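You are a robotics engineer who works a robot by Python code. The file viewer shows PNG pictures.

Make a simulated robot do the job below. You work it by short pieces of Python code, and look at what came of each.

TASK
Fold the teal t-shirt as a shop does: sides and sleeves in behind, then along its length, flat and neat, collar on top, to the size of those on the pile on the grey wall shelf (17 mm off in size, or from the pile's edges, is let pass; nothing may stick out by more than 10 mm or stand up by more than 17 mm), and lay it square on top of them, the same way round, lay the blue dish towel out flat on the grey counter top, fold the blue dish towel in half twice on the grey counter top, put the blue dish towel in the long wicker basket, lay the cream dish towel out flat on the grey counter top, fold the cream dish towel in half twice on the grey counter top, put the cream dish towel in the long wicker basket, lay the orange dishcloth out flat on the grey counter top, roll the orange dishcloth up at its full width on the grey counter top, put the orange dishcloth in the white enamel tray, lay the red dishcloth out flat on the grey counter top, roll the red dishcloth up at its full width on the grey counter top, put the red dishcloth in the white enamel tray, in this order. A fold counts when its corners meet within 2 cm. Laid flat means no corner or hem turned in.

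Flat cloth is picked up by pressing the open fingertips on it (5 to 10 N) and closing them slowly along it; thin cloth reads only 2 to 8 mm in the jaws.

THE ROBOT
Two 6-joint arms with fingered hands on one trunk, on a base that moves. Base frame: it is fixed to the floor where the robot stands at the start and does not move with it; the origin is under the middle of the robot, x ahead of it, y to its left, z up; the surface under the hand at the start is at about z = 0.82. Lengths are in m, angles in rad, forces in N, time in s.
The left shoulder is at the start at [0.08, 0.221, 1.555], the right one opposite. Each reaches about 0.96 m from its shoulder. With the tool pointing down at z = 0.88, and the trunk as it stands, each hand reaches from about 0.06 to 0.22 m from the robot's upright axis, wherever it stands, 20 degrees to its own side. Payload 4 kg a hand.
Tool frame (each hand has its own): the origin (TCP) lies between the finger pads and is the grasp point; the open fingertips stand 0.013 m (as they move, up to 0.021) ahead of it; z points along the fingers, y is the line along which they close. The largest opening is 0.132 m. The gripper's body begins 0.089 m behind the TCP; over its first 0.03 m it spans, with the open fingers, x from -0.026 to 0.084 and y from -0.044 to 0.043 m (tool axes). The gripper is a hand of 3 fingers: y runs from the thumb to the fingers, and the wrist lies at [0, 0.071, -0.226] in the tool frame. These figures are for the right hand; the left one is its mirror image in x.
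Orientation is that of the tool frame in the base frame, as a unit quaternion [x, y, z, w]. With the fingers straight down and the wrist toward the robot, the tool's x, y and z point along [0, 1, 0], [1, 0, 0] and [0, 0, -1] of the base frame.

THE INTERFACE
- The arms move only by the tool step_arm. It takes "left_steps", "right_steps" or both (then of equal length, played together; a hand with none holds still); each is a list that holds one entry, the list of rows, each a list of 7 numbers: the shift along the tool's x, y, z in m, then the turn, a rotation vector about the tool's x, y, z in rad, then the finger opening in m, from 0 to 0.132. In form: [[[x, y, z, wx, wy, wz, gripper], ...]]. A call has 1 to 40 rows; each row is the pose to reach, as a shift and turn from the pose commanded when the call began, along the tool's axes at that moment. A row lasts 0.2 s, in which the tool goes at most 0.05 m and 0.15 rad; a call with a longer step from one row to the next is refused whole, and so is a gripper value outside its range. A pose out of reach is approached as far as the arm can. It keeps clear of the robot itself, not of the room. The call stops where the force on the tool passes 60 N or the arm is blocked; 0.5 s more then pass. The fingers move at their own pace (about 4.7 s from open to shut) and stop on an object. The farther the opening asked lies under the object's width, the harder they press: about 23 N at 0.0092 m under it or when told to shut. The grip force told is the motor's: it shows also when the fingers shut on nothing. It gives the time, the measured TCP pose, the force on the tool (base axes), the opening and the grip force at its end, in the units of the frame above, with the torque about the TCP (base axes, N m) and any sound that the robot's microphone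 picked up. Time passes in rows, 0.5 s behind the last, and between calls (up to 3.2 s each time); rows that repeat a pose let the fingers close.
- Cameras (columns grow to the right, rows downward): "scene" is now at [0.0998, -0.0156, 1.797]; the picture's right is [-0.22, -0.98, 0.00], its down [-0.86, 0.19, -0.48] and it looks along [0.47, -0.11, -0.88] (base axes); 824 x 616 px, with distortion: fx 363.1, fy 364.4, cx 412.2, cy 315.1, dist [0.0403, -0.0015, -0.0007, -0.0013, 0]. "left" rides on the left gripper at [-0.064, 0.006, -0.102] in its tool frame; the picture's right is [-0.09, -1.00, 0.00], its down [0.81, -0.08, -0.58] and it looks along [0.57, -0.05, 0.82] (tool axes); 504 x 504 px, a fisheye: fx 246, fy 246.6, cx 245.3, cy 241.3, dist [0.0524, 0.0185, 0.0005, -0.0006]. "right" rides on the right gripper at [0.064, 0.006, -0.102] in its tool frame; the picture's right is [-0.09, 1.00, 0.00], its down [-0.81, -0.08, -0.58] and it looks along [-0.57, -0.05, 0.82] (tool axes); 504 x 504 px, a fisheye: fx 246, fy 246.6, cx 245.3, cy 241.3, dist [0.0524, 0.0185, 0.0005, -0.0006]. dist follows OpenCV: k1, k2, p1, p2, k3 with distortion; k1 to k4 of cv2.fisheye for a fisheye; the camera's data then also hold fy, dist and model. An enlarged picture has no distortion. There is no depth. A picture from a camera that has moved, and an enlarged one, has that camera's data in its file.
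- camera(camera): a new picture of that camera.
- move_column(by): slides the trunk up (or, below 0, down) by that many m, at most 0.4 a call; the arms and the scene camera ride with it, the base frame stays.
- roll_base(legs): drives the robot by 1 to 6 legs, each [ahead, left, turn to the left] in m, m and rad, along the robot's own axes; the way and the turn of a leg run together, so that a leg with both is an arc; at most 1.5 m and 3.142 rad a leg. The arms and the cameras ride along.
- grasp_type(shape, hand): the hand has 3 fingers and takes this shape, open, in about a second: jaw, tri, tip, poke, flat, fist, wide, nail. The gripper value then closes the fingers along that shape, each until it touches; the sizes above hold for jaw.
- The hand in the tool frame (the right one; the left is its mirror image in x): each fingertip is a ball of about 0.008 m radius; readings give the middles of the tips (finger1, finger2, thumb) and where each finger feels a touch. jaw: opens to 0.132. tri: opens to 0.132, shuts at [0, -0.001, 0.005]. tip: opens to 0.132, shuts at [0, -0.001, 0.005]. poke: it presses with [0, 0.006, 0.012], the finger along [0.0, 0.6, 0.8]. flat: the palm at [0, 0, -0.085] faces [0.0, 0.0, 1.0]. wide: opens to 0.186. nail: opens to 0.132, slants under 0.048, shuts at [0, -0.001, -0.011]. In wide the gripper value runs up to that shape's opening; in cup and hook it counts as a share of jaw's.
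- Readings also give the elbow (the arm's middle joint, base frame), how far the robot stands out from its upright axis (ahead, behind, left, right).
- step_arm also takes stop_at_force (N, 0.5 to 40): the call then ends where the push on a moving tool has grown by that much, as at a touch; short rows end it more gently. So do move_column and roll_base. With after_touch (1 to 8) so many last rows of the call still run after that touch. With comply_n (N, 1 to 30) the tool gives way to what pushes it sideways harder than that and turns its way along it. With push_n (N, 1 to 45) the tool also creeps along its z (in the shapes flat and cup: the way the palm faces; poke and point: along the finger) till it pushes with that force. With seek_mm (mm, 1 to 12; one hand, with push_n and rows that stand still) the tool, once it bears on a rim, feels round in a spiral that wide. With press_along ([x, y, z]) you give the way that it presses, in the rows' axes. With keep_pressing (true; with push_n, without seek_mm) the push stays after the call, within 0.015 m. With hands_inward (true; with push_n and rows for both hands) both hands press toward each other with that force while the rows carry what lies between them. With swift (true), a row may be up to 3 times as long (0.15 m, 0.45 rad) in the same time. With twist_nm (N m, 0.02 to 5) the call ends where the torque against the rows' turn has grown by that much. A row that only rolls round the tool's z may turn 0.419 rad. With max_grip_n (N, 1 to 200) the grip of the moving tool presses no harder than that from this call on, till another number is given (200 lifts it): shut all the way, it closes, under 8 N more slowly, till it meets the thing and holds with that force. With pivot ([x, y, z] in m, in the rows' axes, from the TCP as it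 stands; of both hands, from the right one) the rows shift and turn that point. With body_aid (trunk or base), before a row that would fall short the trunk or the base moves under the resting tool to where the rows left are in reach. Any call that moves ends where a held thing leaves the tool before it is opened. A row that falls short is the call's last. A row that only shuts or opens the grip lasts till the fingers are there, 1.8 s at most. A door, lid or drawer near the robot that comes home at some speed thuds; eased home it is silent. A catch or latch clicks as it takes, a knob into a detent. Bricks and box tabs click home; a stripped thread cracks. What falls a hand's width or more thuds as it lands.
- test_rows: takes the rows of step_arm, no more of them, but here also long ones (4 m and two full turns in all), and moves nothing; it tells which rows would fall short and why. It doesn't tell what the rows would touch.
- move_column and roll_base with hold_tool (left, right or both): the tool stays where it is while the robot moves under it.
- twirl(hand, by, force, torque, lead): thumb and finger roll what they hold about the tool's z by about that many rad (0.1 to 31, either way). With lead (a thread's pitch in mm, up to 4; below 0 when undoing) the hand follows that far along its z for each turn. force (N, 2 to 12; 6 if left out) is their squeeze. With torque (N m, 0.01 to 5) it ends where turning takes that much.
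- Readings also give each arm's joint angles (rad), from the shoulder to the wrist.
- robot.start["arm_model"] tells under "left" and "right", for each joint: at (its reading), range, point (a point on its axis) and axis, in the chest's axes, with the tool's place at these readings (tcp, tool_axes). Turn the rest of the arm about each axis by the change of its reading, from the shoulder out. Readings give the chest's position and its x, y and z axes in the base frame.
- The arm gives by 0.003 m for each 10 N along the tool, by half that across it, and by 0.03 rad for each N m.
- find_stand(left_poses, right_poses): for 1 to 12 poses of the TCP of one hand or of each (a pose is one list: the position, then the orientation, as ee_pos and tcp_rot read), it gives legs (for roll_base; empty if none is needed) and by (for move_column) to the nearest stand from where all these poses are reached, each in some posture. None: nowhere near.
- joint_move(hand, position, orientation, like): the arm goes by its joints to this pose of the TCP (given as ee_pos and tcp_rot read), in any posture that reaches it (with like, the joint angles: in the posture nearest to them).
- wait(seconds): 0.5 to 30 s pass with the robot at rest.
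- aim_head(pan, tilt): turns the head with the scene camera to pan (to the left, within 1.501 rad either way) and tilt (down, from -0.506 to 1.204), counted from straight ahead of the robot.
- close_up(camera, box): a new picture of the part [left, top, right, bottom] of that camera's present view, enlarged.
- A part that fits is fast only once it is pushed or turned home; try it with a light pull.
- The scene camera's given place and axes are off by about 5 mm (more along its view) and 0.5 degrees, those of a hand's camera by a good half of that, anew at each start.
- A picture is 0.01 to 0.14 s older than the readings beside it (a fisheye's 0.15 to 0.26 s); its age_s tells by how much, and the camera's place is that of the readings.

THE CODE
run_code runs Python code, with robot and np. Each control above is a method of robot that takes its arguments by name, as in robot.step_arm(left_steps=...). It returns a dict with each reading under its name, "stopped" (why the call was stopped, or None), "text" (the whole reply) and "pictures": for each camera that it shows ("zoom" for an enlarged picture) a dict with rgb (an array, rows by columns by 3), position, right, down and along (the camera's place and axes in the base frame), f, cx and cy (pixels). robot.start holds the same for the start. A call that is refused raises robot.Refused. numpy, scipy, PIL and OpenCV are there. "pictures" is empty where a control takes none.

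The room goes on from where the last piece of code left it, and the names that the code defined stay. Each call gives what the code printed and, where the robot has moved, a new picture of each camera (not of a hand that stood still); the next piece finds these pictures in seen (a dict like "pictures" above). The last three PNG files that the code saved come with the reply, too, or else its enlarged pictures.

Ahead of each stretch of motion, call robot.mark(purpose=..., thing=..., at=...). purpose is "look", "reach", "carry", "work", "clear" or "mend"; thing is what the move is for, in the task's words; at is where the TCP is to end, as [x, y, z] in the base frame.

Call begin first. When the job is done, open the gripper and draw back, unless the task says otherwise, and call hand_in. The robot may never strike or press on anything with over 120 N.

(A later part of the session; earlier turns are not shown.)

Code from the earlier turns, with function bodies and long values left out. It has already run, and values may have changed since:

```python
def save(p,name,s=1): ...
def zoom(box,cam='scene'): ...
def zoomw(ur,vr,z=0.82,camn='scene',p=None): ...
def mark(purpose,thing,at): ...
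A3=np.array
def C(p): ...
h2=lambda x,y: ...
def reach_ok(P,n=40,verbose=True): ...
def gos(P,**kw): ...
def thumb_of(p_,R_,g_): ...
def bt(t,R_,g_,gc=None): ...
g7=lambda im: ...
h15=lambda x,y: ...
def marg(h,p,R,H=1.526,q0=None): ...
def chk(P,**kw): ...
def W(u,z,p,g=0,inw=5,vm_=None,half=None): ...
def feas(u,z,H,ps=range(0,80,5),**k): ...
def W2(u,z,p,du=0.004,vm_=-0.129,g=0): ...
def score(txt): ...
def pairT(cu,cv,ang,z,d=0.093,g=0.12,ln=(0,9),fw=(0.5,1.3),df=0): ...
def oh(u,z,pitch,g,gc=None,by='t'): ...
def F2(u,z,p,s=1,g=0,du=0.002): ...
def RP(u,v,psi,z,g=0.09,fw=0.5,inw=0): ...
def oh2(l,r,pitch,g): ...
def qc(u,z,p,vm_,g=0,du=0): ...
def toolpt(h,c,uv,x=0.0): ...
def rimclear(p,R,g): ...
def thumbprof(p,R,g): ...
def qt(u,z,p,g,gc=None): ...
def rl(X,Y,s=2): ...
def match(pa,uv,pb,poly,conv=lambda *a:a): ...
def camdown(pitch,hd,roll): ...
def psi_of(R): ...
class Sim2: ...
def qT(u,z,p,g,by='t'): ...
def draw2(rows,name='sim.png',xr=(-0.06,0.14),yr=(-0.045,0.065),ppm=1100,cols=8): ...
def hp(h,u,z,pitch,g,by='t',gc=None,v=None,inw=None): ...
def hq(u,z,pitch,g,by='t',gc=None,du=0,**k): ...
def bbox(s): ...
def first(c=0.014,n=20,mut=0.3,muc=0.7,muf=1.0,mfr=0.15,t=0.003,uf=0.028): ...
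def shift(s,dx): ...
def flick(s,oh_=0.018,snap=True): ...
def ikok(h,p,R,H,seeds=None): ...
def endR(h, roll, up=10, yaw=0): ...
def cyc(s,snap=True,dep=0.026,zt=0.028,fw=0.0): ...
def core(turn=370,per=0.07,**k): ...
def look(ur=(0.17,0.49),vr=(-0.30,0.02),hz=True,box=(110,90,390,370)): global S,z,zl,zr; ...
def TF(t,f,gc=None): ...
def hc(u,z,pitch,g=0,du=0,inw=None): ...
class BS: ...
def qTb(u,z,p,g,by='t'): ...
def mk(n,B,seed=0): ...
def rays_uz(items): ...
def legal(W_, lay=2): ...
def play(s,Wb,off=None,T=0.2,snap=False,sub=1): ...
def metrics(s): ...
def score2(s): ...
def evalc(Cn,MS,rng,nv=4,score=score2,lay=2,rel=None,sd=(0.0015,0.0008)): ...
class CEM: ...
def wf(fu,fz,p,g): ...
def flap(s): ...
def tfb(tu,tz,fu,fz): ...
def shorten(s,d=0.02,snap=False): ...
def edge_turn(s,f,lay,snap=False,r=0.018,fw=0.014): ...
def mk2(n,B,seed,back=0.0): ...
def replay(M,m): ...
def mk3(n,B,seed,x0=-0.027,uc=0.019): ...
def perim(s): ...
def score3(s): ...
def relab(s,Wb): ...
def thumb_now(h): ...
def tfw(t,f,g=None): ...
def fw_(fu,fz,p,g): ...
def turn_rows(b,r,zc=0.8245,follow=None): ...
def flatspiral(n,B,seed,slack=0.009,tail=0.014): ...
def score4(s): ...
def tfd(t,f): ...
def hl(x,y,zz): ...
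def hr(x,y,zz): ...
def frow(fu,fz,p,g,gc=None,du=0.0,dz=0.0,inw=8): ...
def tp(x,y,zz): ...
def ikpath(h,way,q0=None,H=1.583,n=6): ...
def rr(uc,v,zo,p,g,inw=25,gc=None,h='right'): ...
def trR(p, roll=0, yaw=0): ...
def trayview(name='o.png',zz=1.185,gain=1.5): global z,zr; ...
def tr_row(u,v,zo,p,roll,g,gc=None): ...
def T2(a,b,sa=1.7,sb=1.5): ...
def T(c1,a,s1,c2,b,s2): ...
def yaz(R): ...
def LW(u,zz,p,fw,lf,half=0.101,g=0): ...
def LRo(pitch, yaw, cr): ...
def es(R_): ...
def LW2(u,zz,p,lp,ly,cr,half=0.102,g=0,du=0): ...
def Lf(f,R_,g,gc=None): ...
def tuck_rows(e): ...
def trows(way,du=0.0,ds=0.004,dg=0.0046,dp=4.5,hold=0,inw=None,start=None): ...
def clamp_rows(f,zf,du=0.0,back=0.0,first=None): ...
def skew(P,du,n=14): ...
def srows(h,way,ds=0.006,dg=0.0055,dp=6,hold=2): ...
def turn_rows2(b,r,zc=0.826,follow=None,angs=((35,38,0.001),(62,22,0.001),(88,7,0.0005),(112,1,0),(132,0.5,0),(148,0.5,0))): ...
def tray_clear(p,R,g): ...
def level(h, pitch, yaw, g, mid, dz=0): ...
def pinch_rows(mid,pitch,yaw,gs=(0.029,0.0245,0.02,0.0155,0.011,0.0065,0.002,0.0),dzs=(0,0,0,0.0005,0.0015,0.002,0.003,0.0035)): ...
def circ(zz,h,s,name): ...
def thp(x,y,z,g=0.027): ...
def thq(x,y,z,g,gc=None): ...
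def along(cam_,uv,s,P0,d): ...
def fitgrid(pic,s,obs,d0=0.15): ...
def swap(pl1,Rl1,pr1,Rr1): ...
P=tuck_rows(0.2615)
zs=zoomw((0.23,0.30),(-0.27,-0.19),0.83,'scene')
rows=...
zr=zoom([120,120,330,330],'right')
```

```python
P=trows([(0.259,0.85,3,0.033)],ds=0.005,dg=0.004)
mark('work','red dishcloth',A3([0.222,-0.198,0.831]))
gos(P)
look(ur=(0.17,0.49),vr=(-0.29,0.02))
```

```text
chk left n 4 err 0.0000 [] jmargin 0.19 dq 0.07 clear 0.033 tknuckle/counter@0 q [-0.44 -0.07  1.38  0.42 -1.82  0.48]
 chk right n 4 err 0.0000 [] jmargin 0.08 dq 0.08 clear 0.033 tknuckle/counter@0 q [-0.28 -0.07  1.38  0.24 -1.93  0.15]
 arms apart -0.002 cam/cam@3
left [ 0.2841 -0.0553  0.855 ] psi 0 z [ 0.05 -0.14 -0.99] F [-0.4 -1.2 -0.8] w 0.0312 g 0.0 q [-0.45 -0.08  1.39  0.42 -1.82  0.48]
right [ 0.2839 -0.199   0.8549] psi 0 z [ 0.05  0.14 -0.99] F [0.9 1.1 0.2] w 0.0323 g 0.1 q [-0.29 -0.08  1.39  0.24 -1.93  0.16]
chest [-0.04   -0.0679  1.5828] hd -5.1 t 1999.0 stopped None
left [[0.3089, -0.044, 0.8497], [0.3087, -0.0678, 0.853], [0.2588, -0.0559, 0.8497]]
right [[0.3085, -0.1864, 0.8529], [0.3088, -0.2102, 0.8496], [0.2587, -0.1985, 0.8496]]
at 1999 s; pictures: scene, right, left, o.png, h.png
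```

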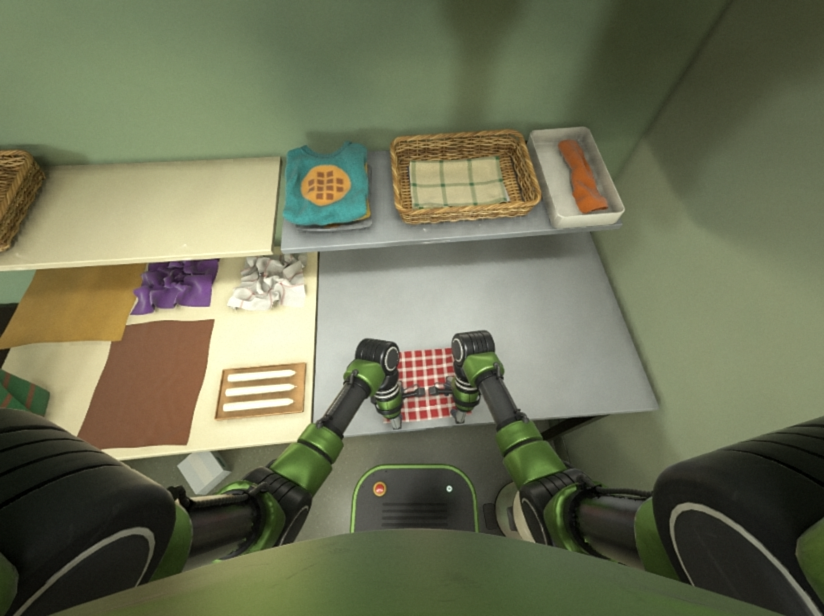

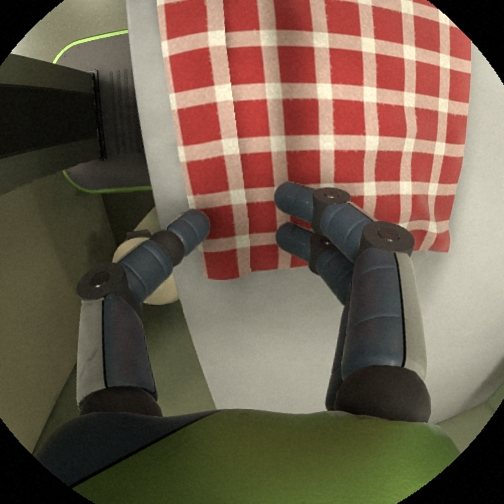

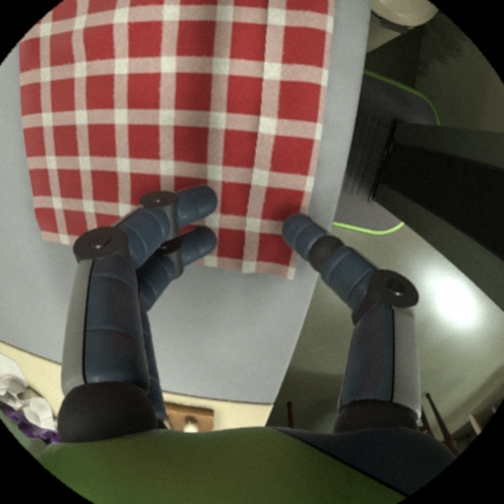

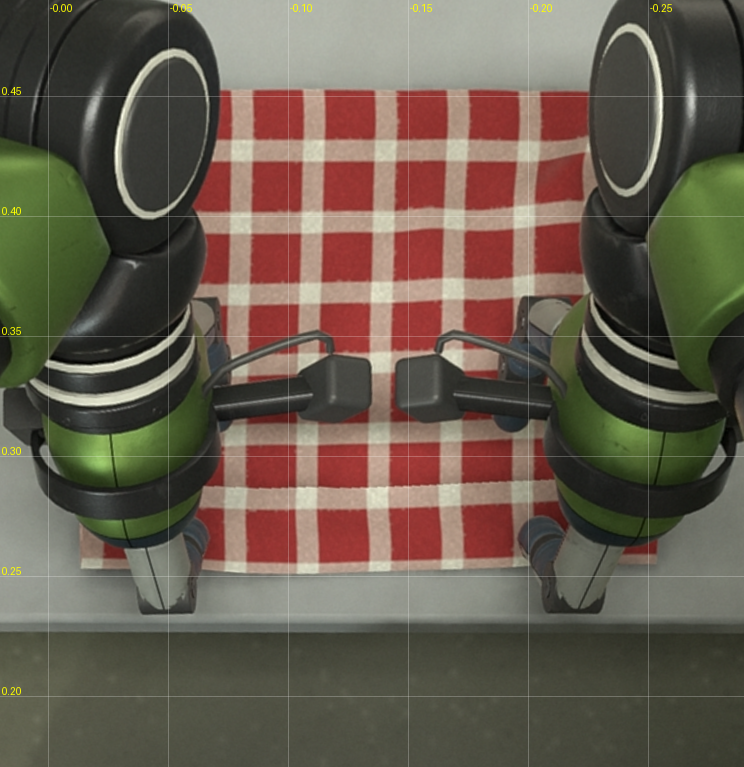

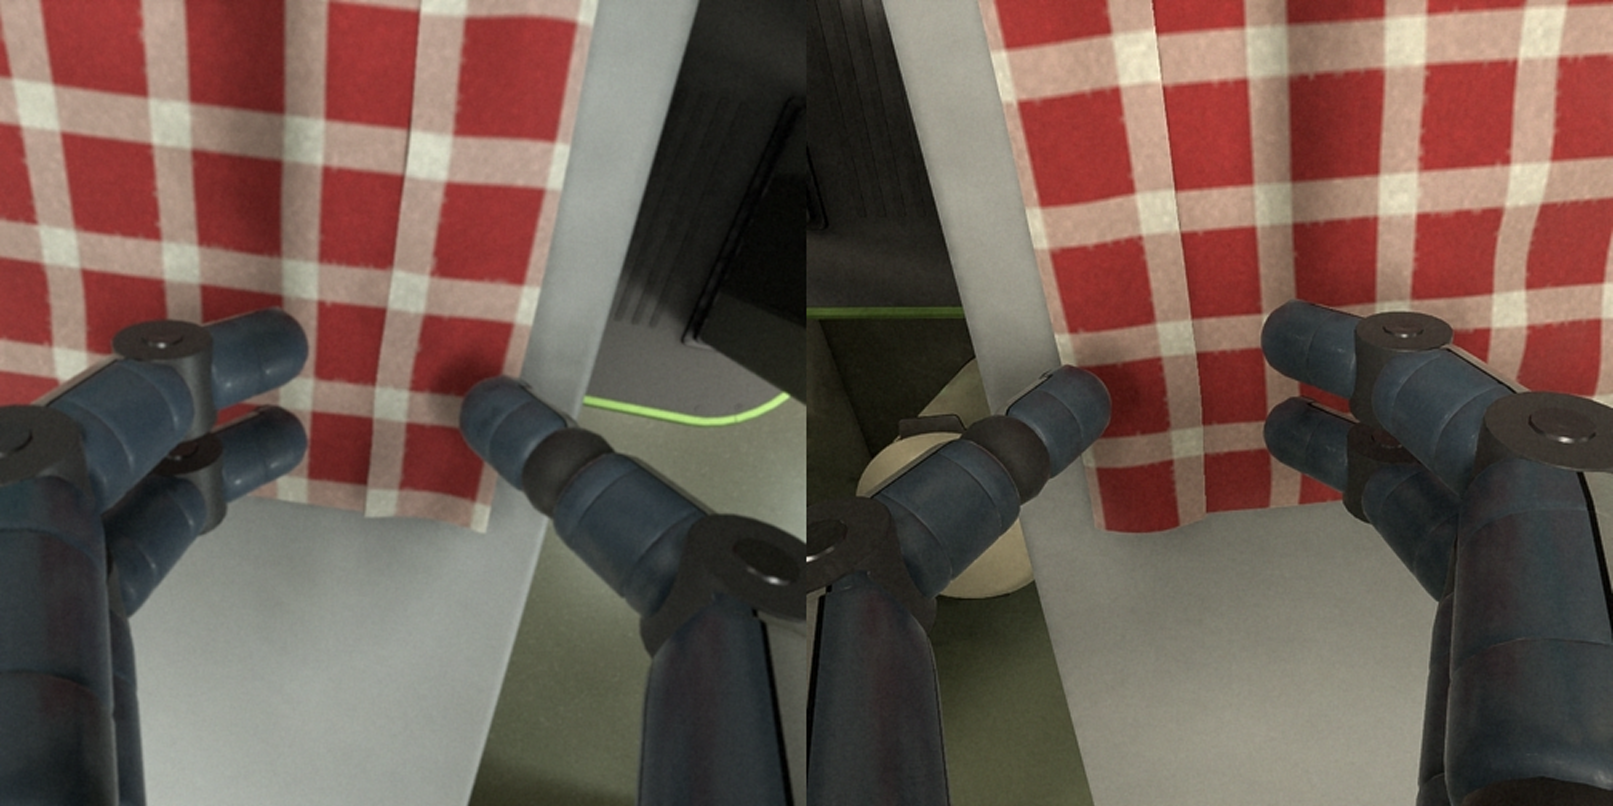

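```python
VL,VR=-0.0585,-0.2005
P=clamp_rows(0.273,0.830,0.0,first=(0.254,0.85,2.5,0.034))
gos(P)
look(ur=(0.17,0.49),vr=(-0.29,0.02))
```

```text
chk left n 31 err 0.0001 [] jmargin 0.19 dq 0.16 clear 0.037 tknuckle/counter@15 q [-1.24 -0.39  1.48 -0.16 -0.95  1.31]
 chk right n 31 err 0.0001 [] jmargin 0.07 dq 0.25 clear 0.037 tknuckle/counter@15 q [-0.74 -0.56  1.56 -0.01 -0.81  0.56]
 arms apart -0.002 cam/cam@25
left [ 0.2217 -0.0581  0.8314] psi -0 z [ 0.75 -0.14 -0.64] F [-0.9 -1.3  0.6] w 0.0 g 6.2 q [-1.25 -0.4   1.49 -0.16 -0.95  1.32]
right [ 0.2221 -0.2009  0.8313] psi -0 z [ 0.76  0.13 -0.64] F [-0.2  1.6  0.3] w 0.0 g 6.2 q [-0.76 -0.56  1.57 -0.03 -0.81  0.6 ]
chest [-0.0421 -0.0679  1.5828] hd -5.1 t 2005.8 stopped None
left [[0.232, -0.0469, 0.8331], [0.2294, -0.0707, 0.8354], [0.2189, -0.0586, 0.822]]
right [[0.2298, -0.1884, 0.8353], [0.2322, -0.2121, 0.8332], [0.2193, -0.2004, 0.8219]]
at 2006 s; pictures: scene, right, left, o.png, h.png
```

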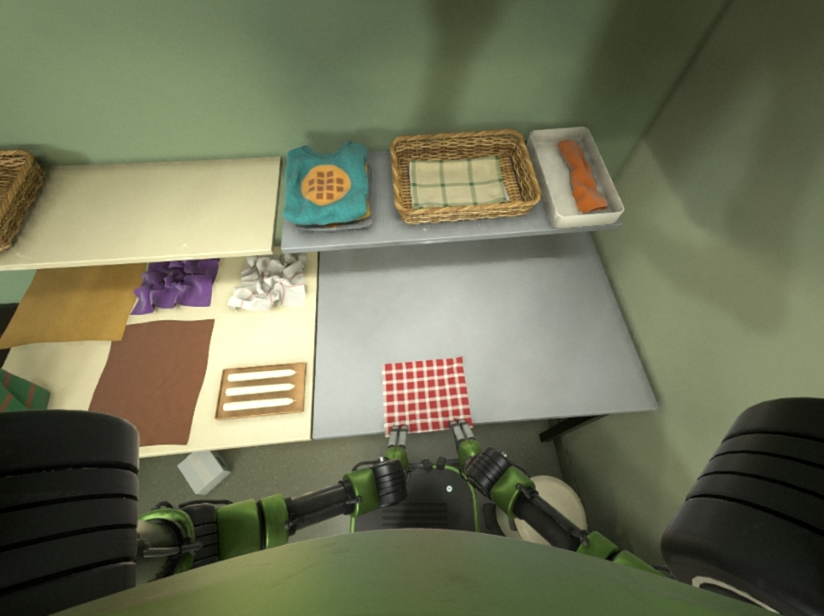

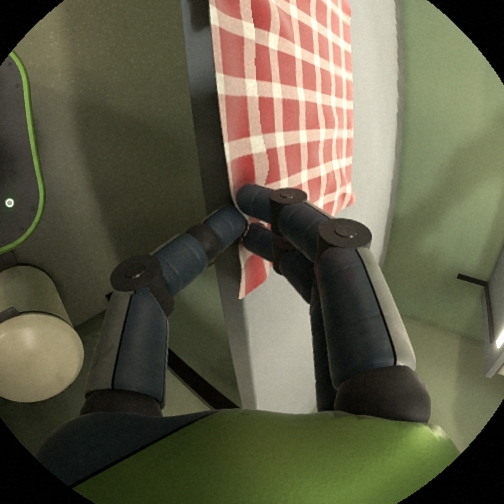

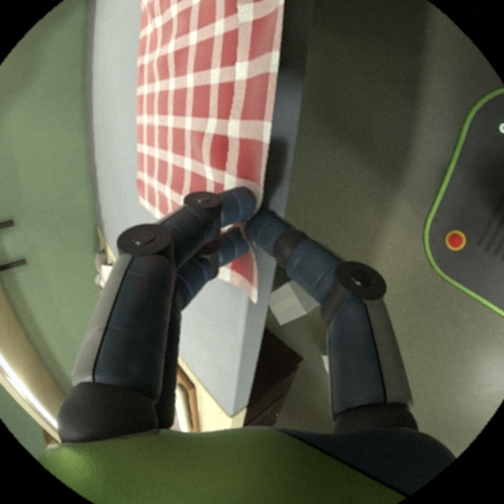

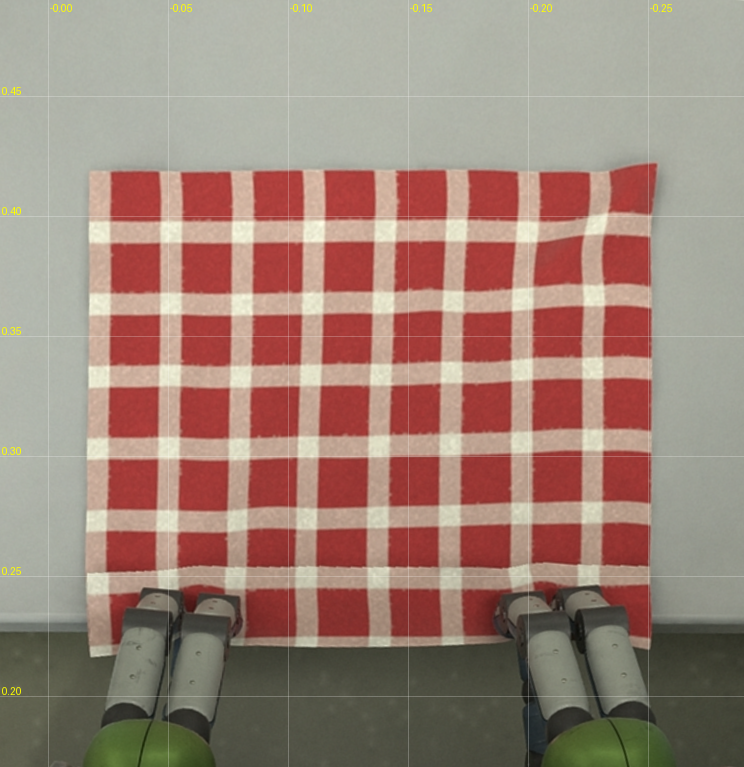

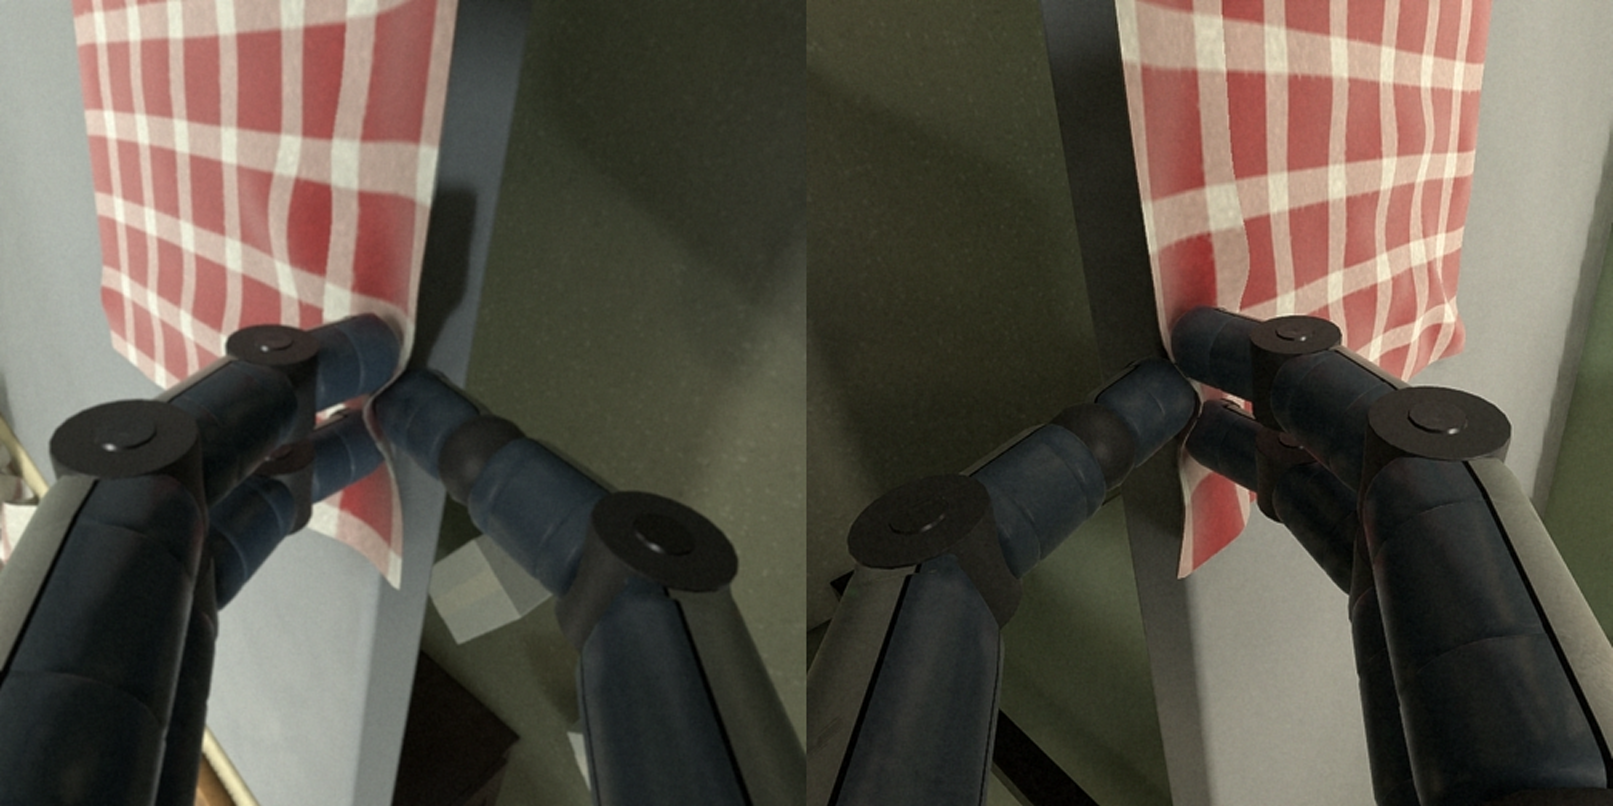

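```python
P=turn_rows(0.251,0.028,follow=[(0.010,0.841),(0.018,0.841),(0.024,0.839)])
gos(P)
look(ur=(0.17,0.49),vr=(-0.29,0.02))
```

```text
[[0.2221, 0.8394, 35.0, 0.0], [0.2321, 0.8488, 18.0, 0.0], [0.2425, 0.8519, 4.0, 0.0], [0.2532, 0.8497, 1.0, 0.0], [0.2609, 0.8442, 0.5, 0.0], [0.2619, 0.8442, 1.0, 0.014], [0.2649, 0.8452, 2.0, 0.03], [0.2709, 0.841, 2.0, 0.03], [0.2789, 0.841, 2.0, 0.03], [0.2849, 0.839, 2.0, 0.03]]
 chk left n 27 err 0.0001 [] jmargin 0.18 dq 0.13 clear 0.037 tknuckle/counter@26 q [-0.41  0.02  1.24  0.41 -1.8   0.43]
 chk right n 27 err 0.0001 [] jmargin 0.06 dq 0.14 clear 0.037 tknuckle/counter@26 q [-0.26  0.03  1.24  0.22 -1.9   0.12]
 arms apart -0.002 cam/cam@0
left [ 0.3098 -0.0575  0.8434] psi 0 z [ 0.04 -0.14 -0.99] F [-0.4 -1.  -0.3] w 0.0306 g 0.0 q [-0.41  0.01  1.26  0.41 -1.8   0.43]
right [ 0.3095 -0.2013  0.8424] psi 0 z [ 0.03  0.14 -0.99] F [0.1 1.  0.1] w 0.0294 g 0.0 q [-0.26  0.02  1.24  0.22 -1.9   0.12]
chest [-0.0397 -0.0681  1.5828] hd -5.1 t 2012.4 stopped None
left [[0.3331, -0.0463, 0.8376], [0.3329, -0.0701, 0.841], [0.286, -0.0581, 0.8385]]
right [[0.3325, -0.1886, 0.8398], [0.3327, -0.2124, 0.8365], [0.2856, -0.2008, 0.8377]]
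at 2012 s; pictures: scene, right, left, o.png, h.png
```

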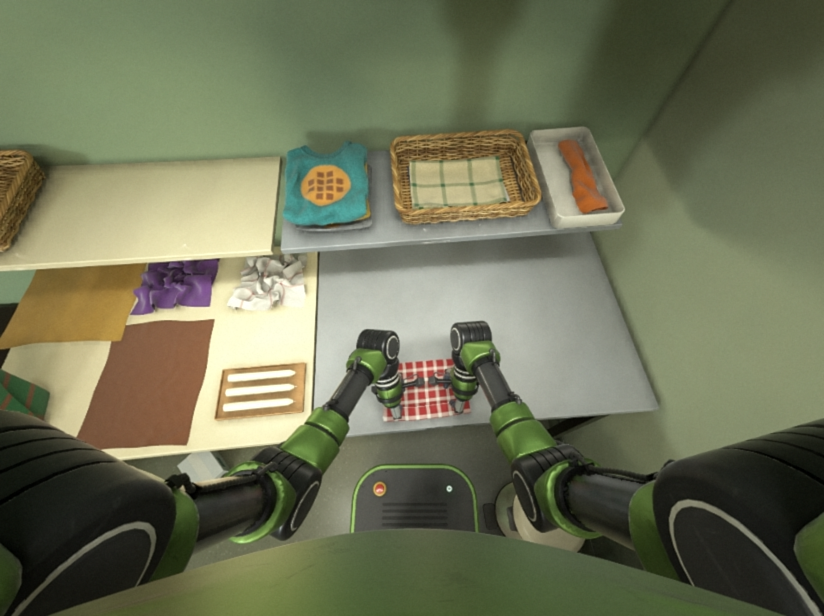

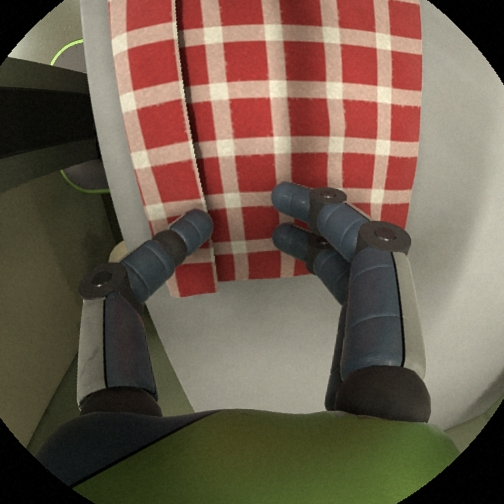

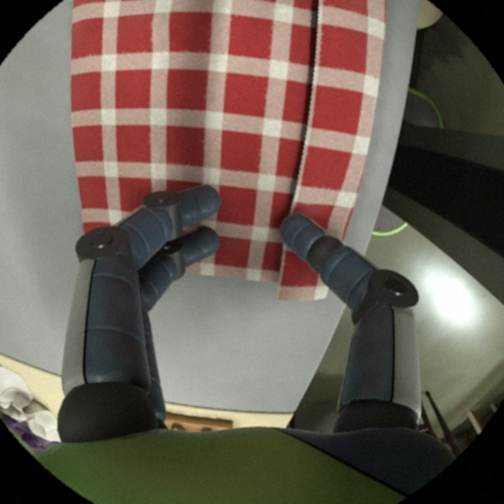

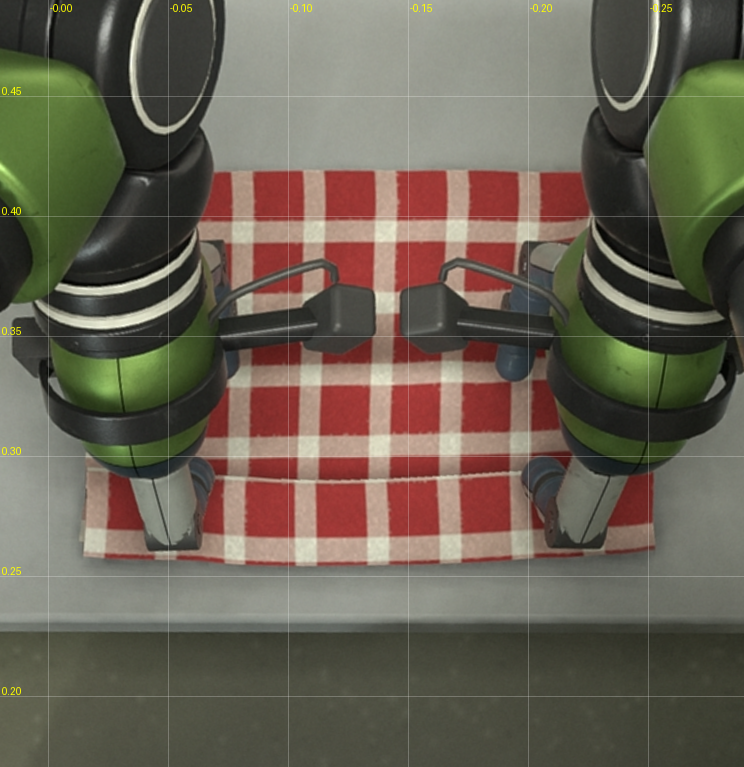

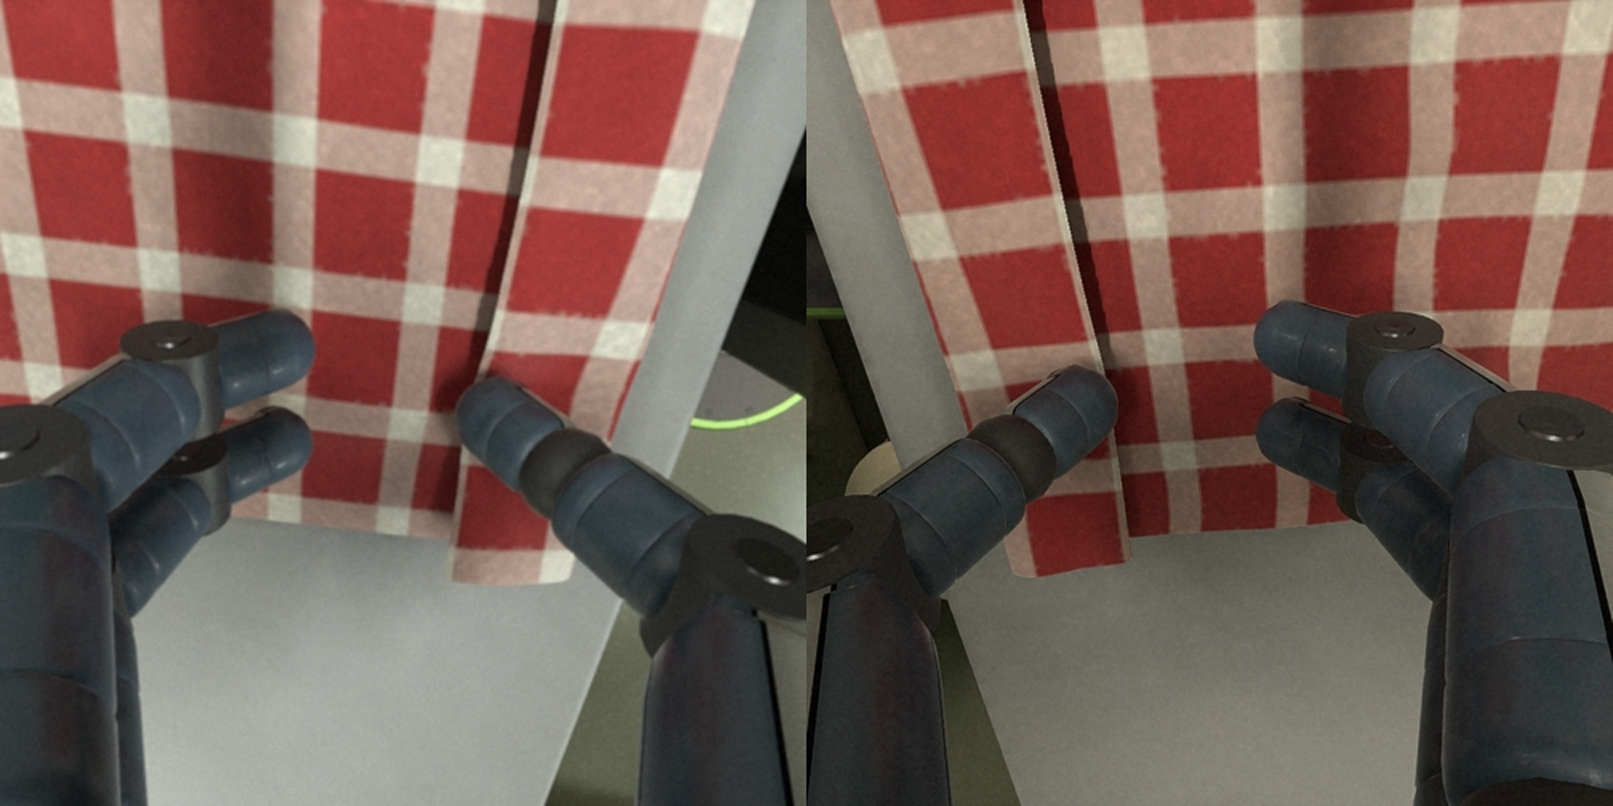

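```python
P=clamp_rows(0.2788,0.8312,-0.001,first=(0.278,0.85,2,0.033))
gos(P)
look(ur=(0.17,0.43),vr=(-0.29,0.02))
```

```text
chk left n 37 err 0.0001 [] jmargin 0.17 dq 0.18 clear 0.036 tknuckle/counter@20 q [-1.24 -0.39  1.48 -0.16 -0.95  1.32]
 chk right n 37 err 0.0001 [] jmargin 0.07 dq 0.31 clear 0.034 tknuckle/counter@20 q [-0.74 -0.56  1.56 -0.01 -0.81  0.56]
 arms apart -0.002 cam/cam@31
left [ 0.2215 -0.0583  0.8312] psi 0 z [ 0.75 -0.13 -0.64] F [ 0.5 -0.5  3.2] w 0.0 g 6.1 q [-1.25 -0.39  1.48 -0.16 -0.96  1.34]
right [ 0.2218 -0.2004  0.8315] psi -0 z [ 0.75  0.14 -0.64] F [0.2 1.2 0. ] w 0.0 g 5.8 q [-0.76 -0.56  1.57 -0.02 -0.81  0.58]
chest [-0.042  -0.0678  1.5828] hd -5.1 t 2020.3 stopped None
left [[0.2317, -0.0471, 0.833], [0.2293, -0.0708, 0.8351], [0.2187, -0.0589, 0.8218]]
right [[0.2295, -0.1878, 0.8355], [0.232, -0.2116, 0.8333], [0.219, -0.1998, 0.8221]]
at 2020 s; pictures: scene, right, left, o.png, h.png
```

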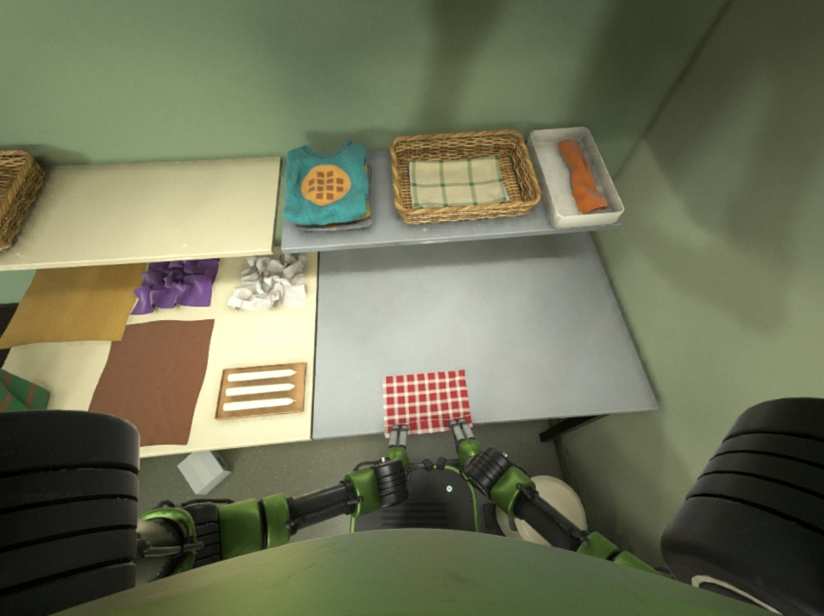

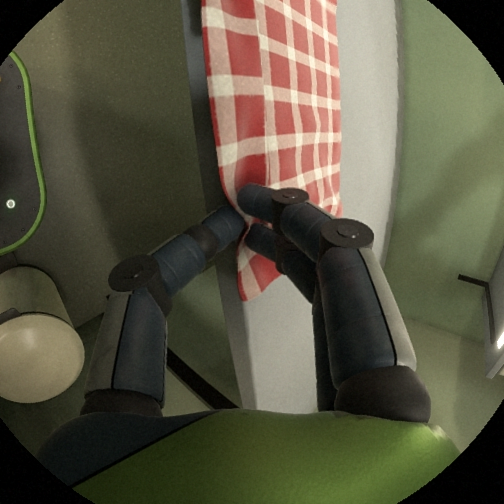

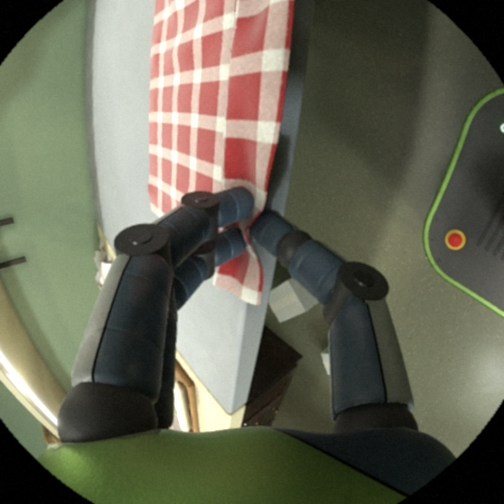

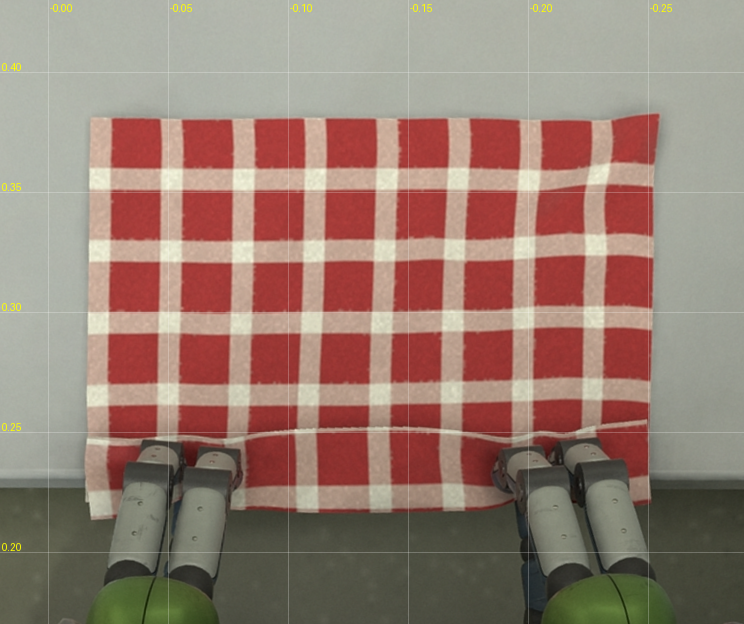

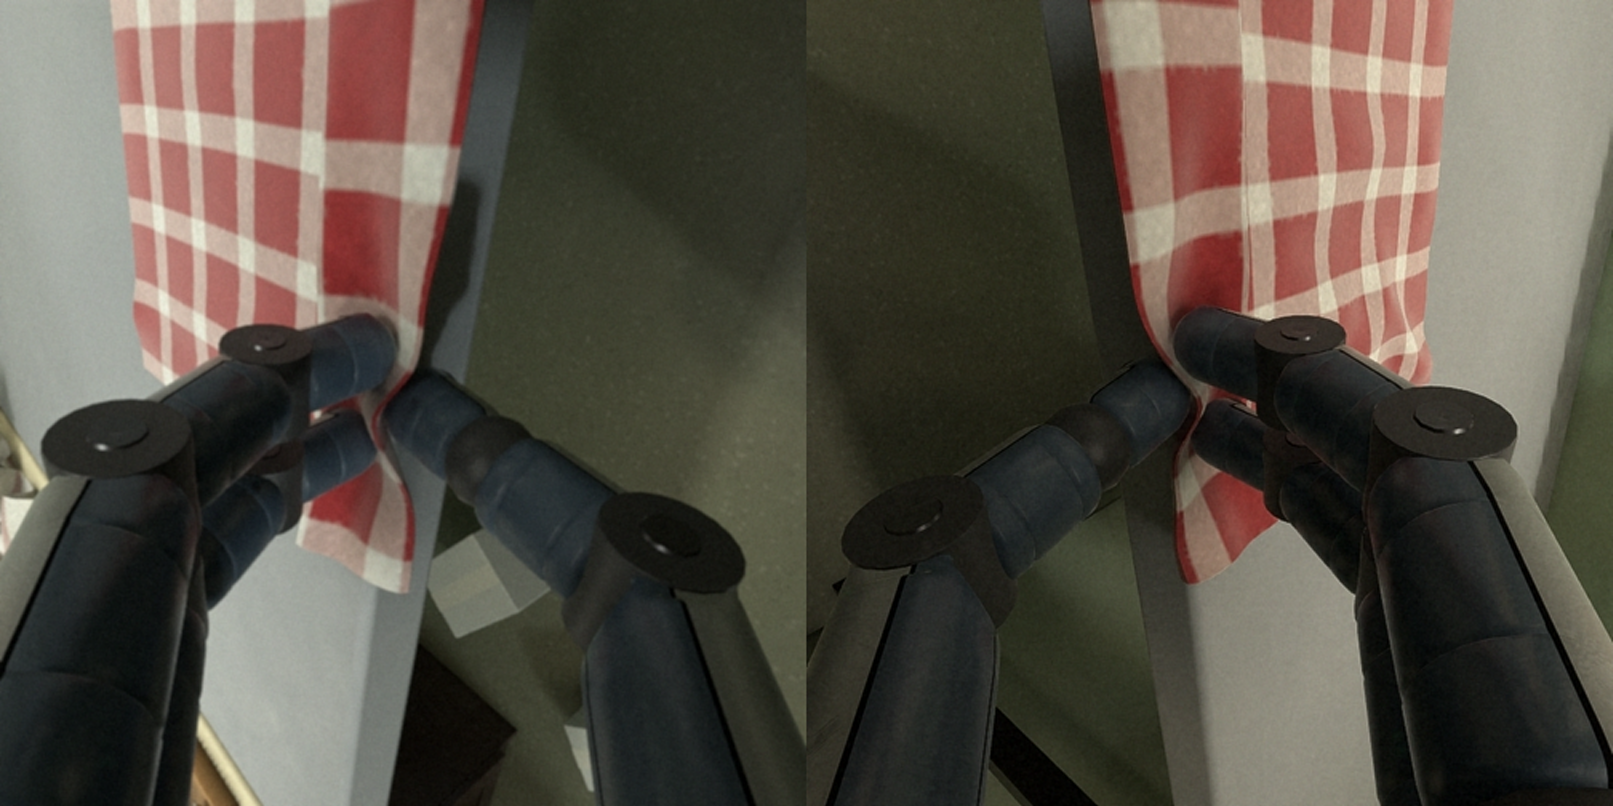

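```python
P=turn_rows(0.2535,0.0305,zc=0.825,follow=[(0.010,0.843),(0.019,0.844),(0.025,0.842)])
gos(P)
look(ur=(0.17,0.43),vr=(-0.29,0.02))
```

```text
[[0.2228, 0.8415, 35.0, 0.0], [0.2336, 0.8516, 18.0, 0.0], [0.245, 0.8549, 4.0, 0.0], [0.2567, 0.8525, 1.0, 0.0], [0.2651, 0.8465, 0.5, 0.0], [0.2661, 0.8465, 1.0, 0.014], [0.2691, 0.8475, 2.0, 0.03], [0.2751, 0.843, 2.0, 0.03], [0.2841, 0.844, 2.0, 0.03], [0.2901, 0.842, 2.0, 0.03]]
 chk left n 28 err 0.0001 [] jmargin 0.17 dq 0.14 clear 0.040 tknuckle/counter@27 q [-0.4   0.03  1.24  0.41 -1.81  0.43]
 chk right n 28 err 0.0001 [] jmargin 0.05 dq 0.14 clear 0.040 tknuckle/counter@27 q [-0.26  0.04  1.23  0.22 -1.91  0.12]
 arms apart -0.003 cam/cam@0
left [ 0.3137 -0.0582  0.8464] psi -0 z [ 0.03 -0.14 -0.99] F [-0.3 -1.3 -0.2] w 0.0291 g 0.0 q [-0.4   0.02  1.26  0.41 -1.82  0.42]
right [ 0.3146 -0.2012  0.8461] psi 0 z [ 0.03  0.14 -0.99] F [ 0.2  0.8 -0.1] w 0.0306 g 0.0 q [-0.26  0.03  1.24  0.22 -1.91  0.12]
chest [-0.0397 -0.0682  1.5828] hd -5.1 t 2027.9 stopped None
left [[0.337, -0.0471, 0.8405], [0.3368, -0.0708, 0.844], [0.2899, -0.0586, 0.8416]]
right [[0.3377, -0.1886, 0.8435], [0.3378, -0.2123, 0.8402], [0.2908, -0.2007, 0.8414]]
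at 2028 s; pictures: scene, right, left, o.png, h.png
```

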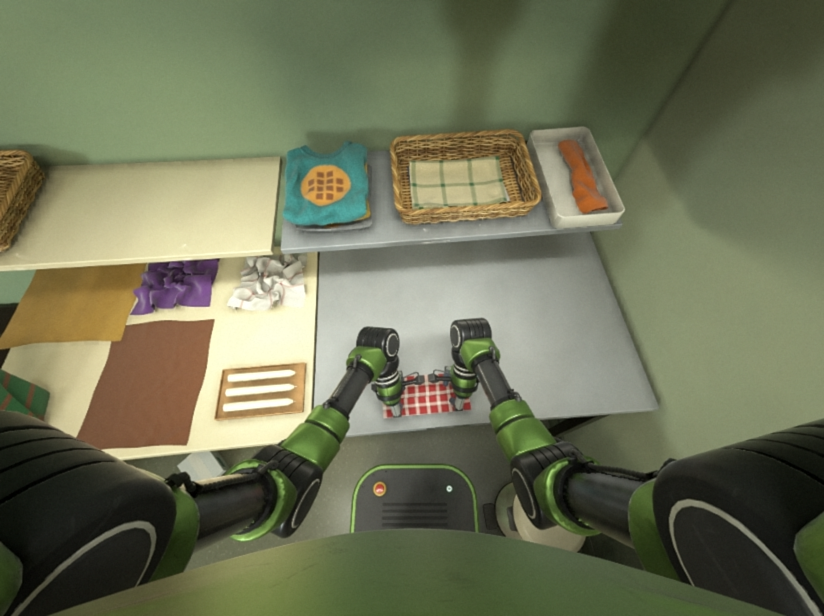

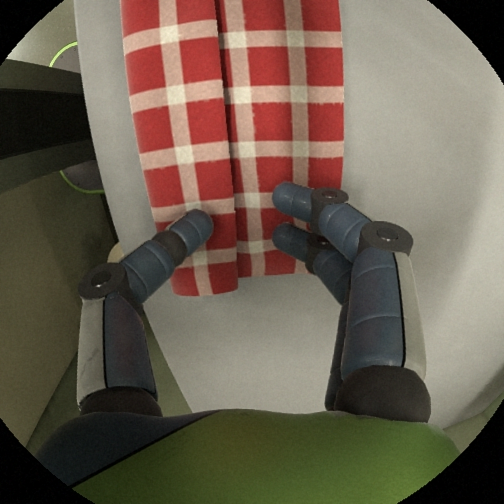

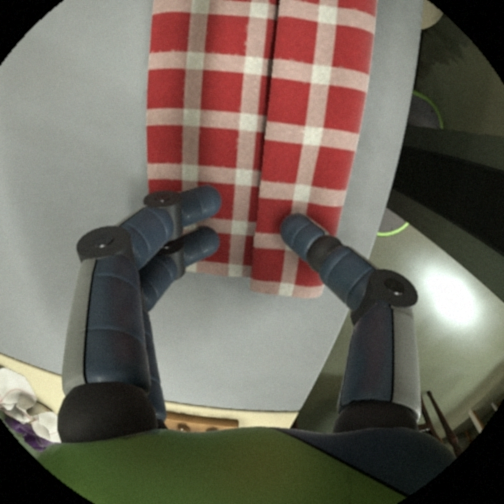

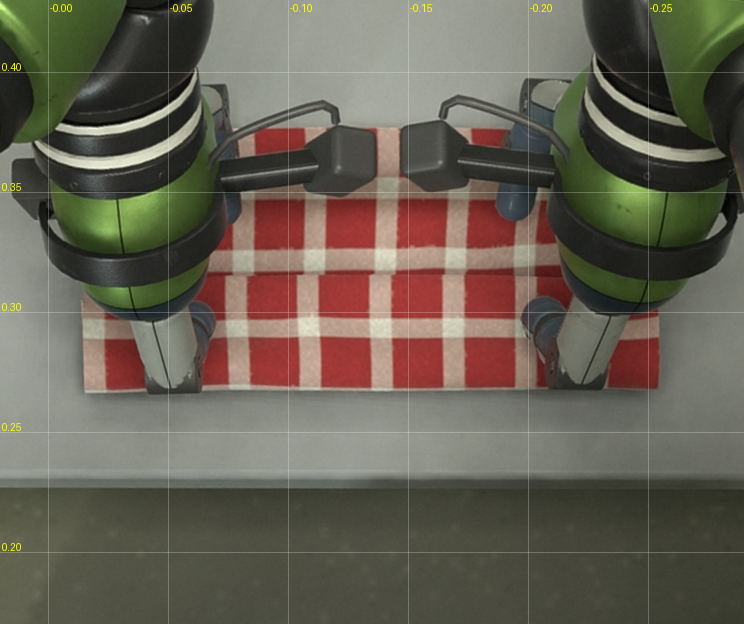

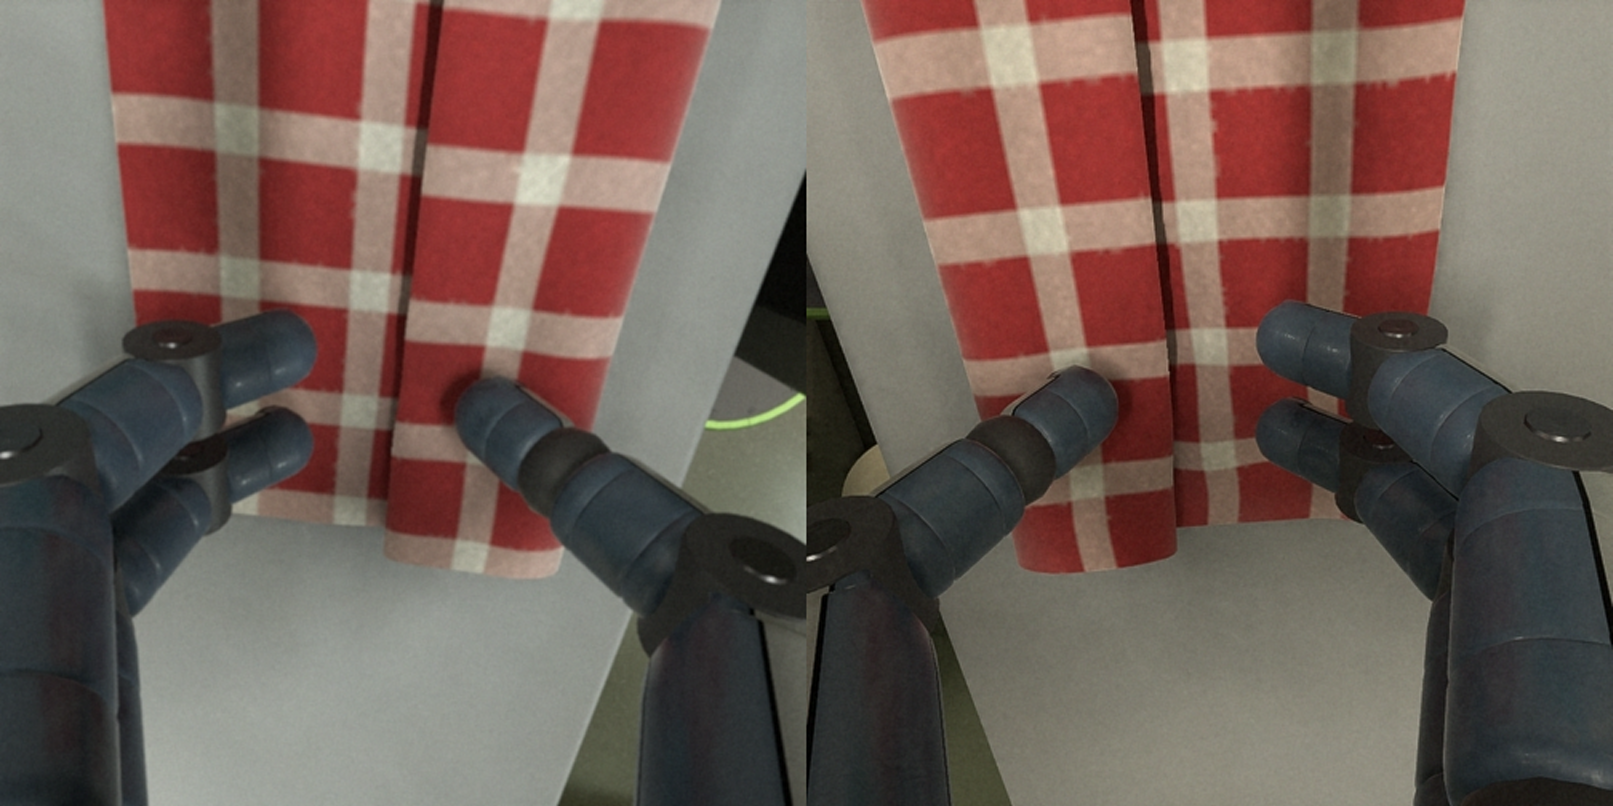

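```python
P=clamp_rows(0.2885,0.8313,-0.0005,first=(0.284,0.852,2,0.033))
print(len(P['left']))
if len(P['left'])>40:
    P={h:P[h][:3]+P[h][4:] for h in P} if len(P['left'])==41 else P
gos(P)
look(ur=(0.17,0.40),vr=(-0.29,0.02))
```

```text
41
 chk left n 40 err 0.0001 [] jmargin 0.16 dq 0.18 clear 0.034 tknuckle/counter@21 q [-1.24 -0.39  1.48 -0.16 -0.95  1.32]
 chk right n 40 err 0.0001 [] jmargin 0.06 dq 0.32 clear 0.033 tknuckle/counter@21 q [-0.74 -0.56  1.56 -0.01 -0.81  0.56]
 arms apart -0.002 cam/cam@34
left [ 0.2216 -0.0583  0.8314] psi -0 z [ 0.75 -0.14 -0.64] F [ 0.1 -0.7  2.4] w 0.0 g 6.1 q [-1.25 -0.39  1.48 -0.16 -0.96  1.33]
right [ 0.2217 -0.2007  0.8311] psi -0 z [ 0.76  0.14 -0.64] F [-0.1  1.1  1.8] w 0.0 g 6.5 q [-0.77 -0.56  1.56 -0.03 -0.81  0.6 ]
chest [-0.0421 -0.0678  1.5828] hd -5.1 t 2036.4 stopped None
left [[0.2318, -0.0471, 0.8332], [0.2293, -0.0709, 0.8353], [0.2188, -0.0589, 0.822]]
right [[0.2294, -0.1881, 0.8351], [0.2319, -0.2119, 0.8329], [0.2189, -0.2001, 0.8217]]
at 2036 s; pictures: scene, right, left, o.png, h.png
```

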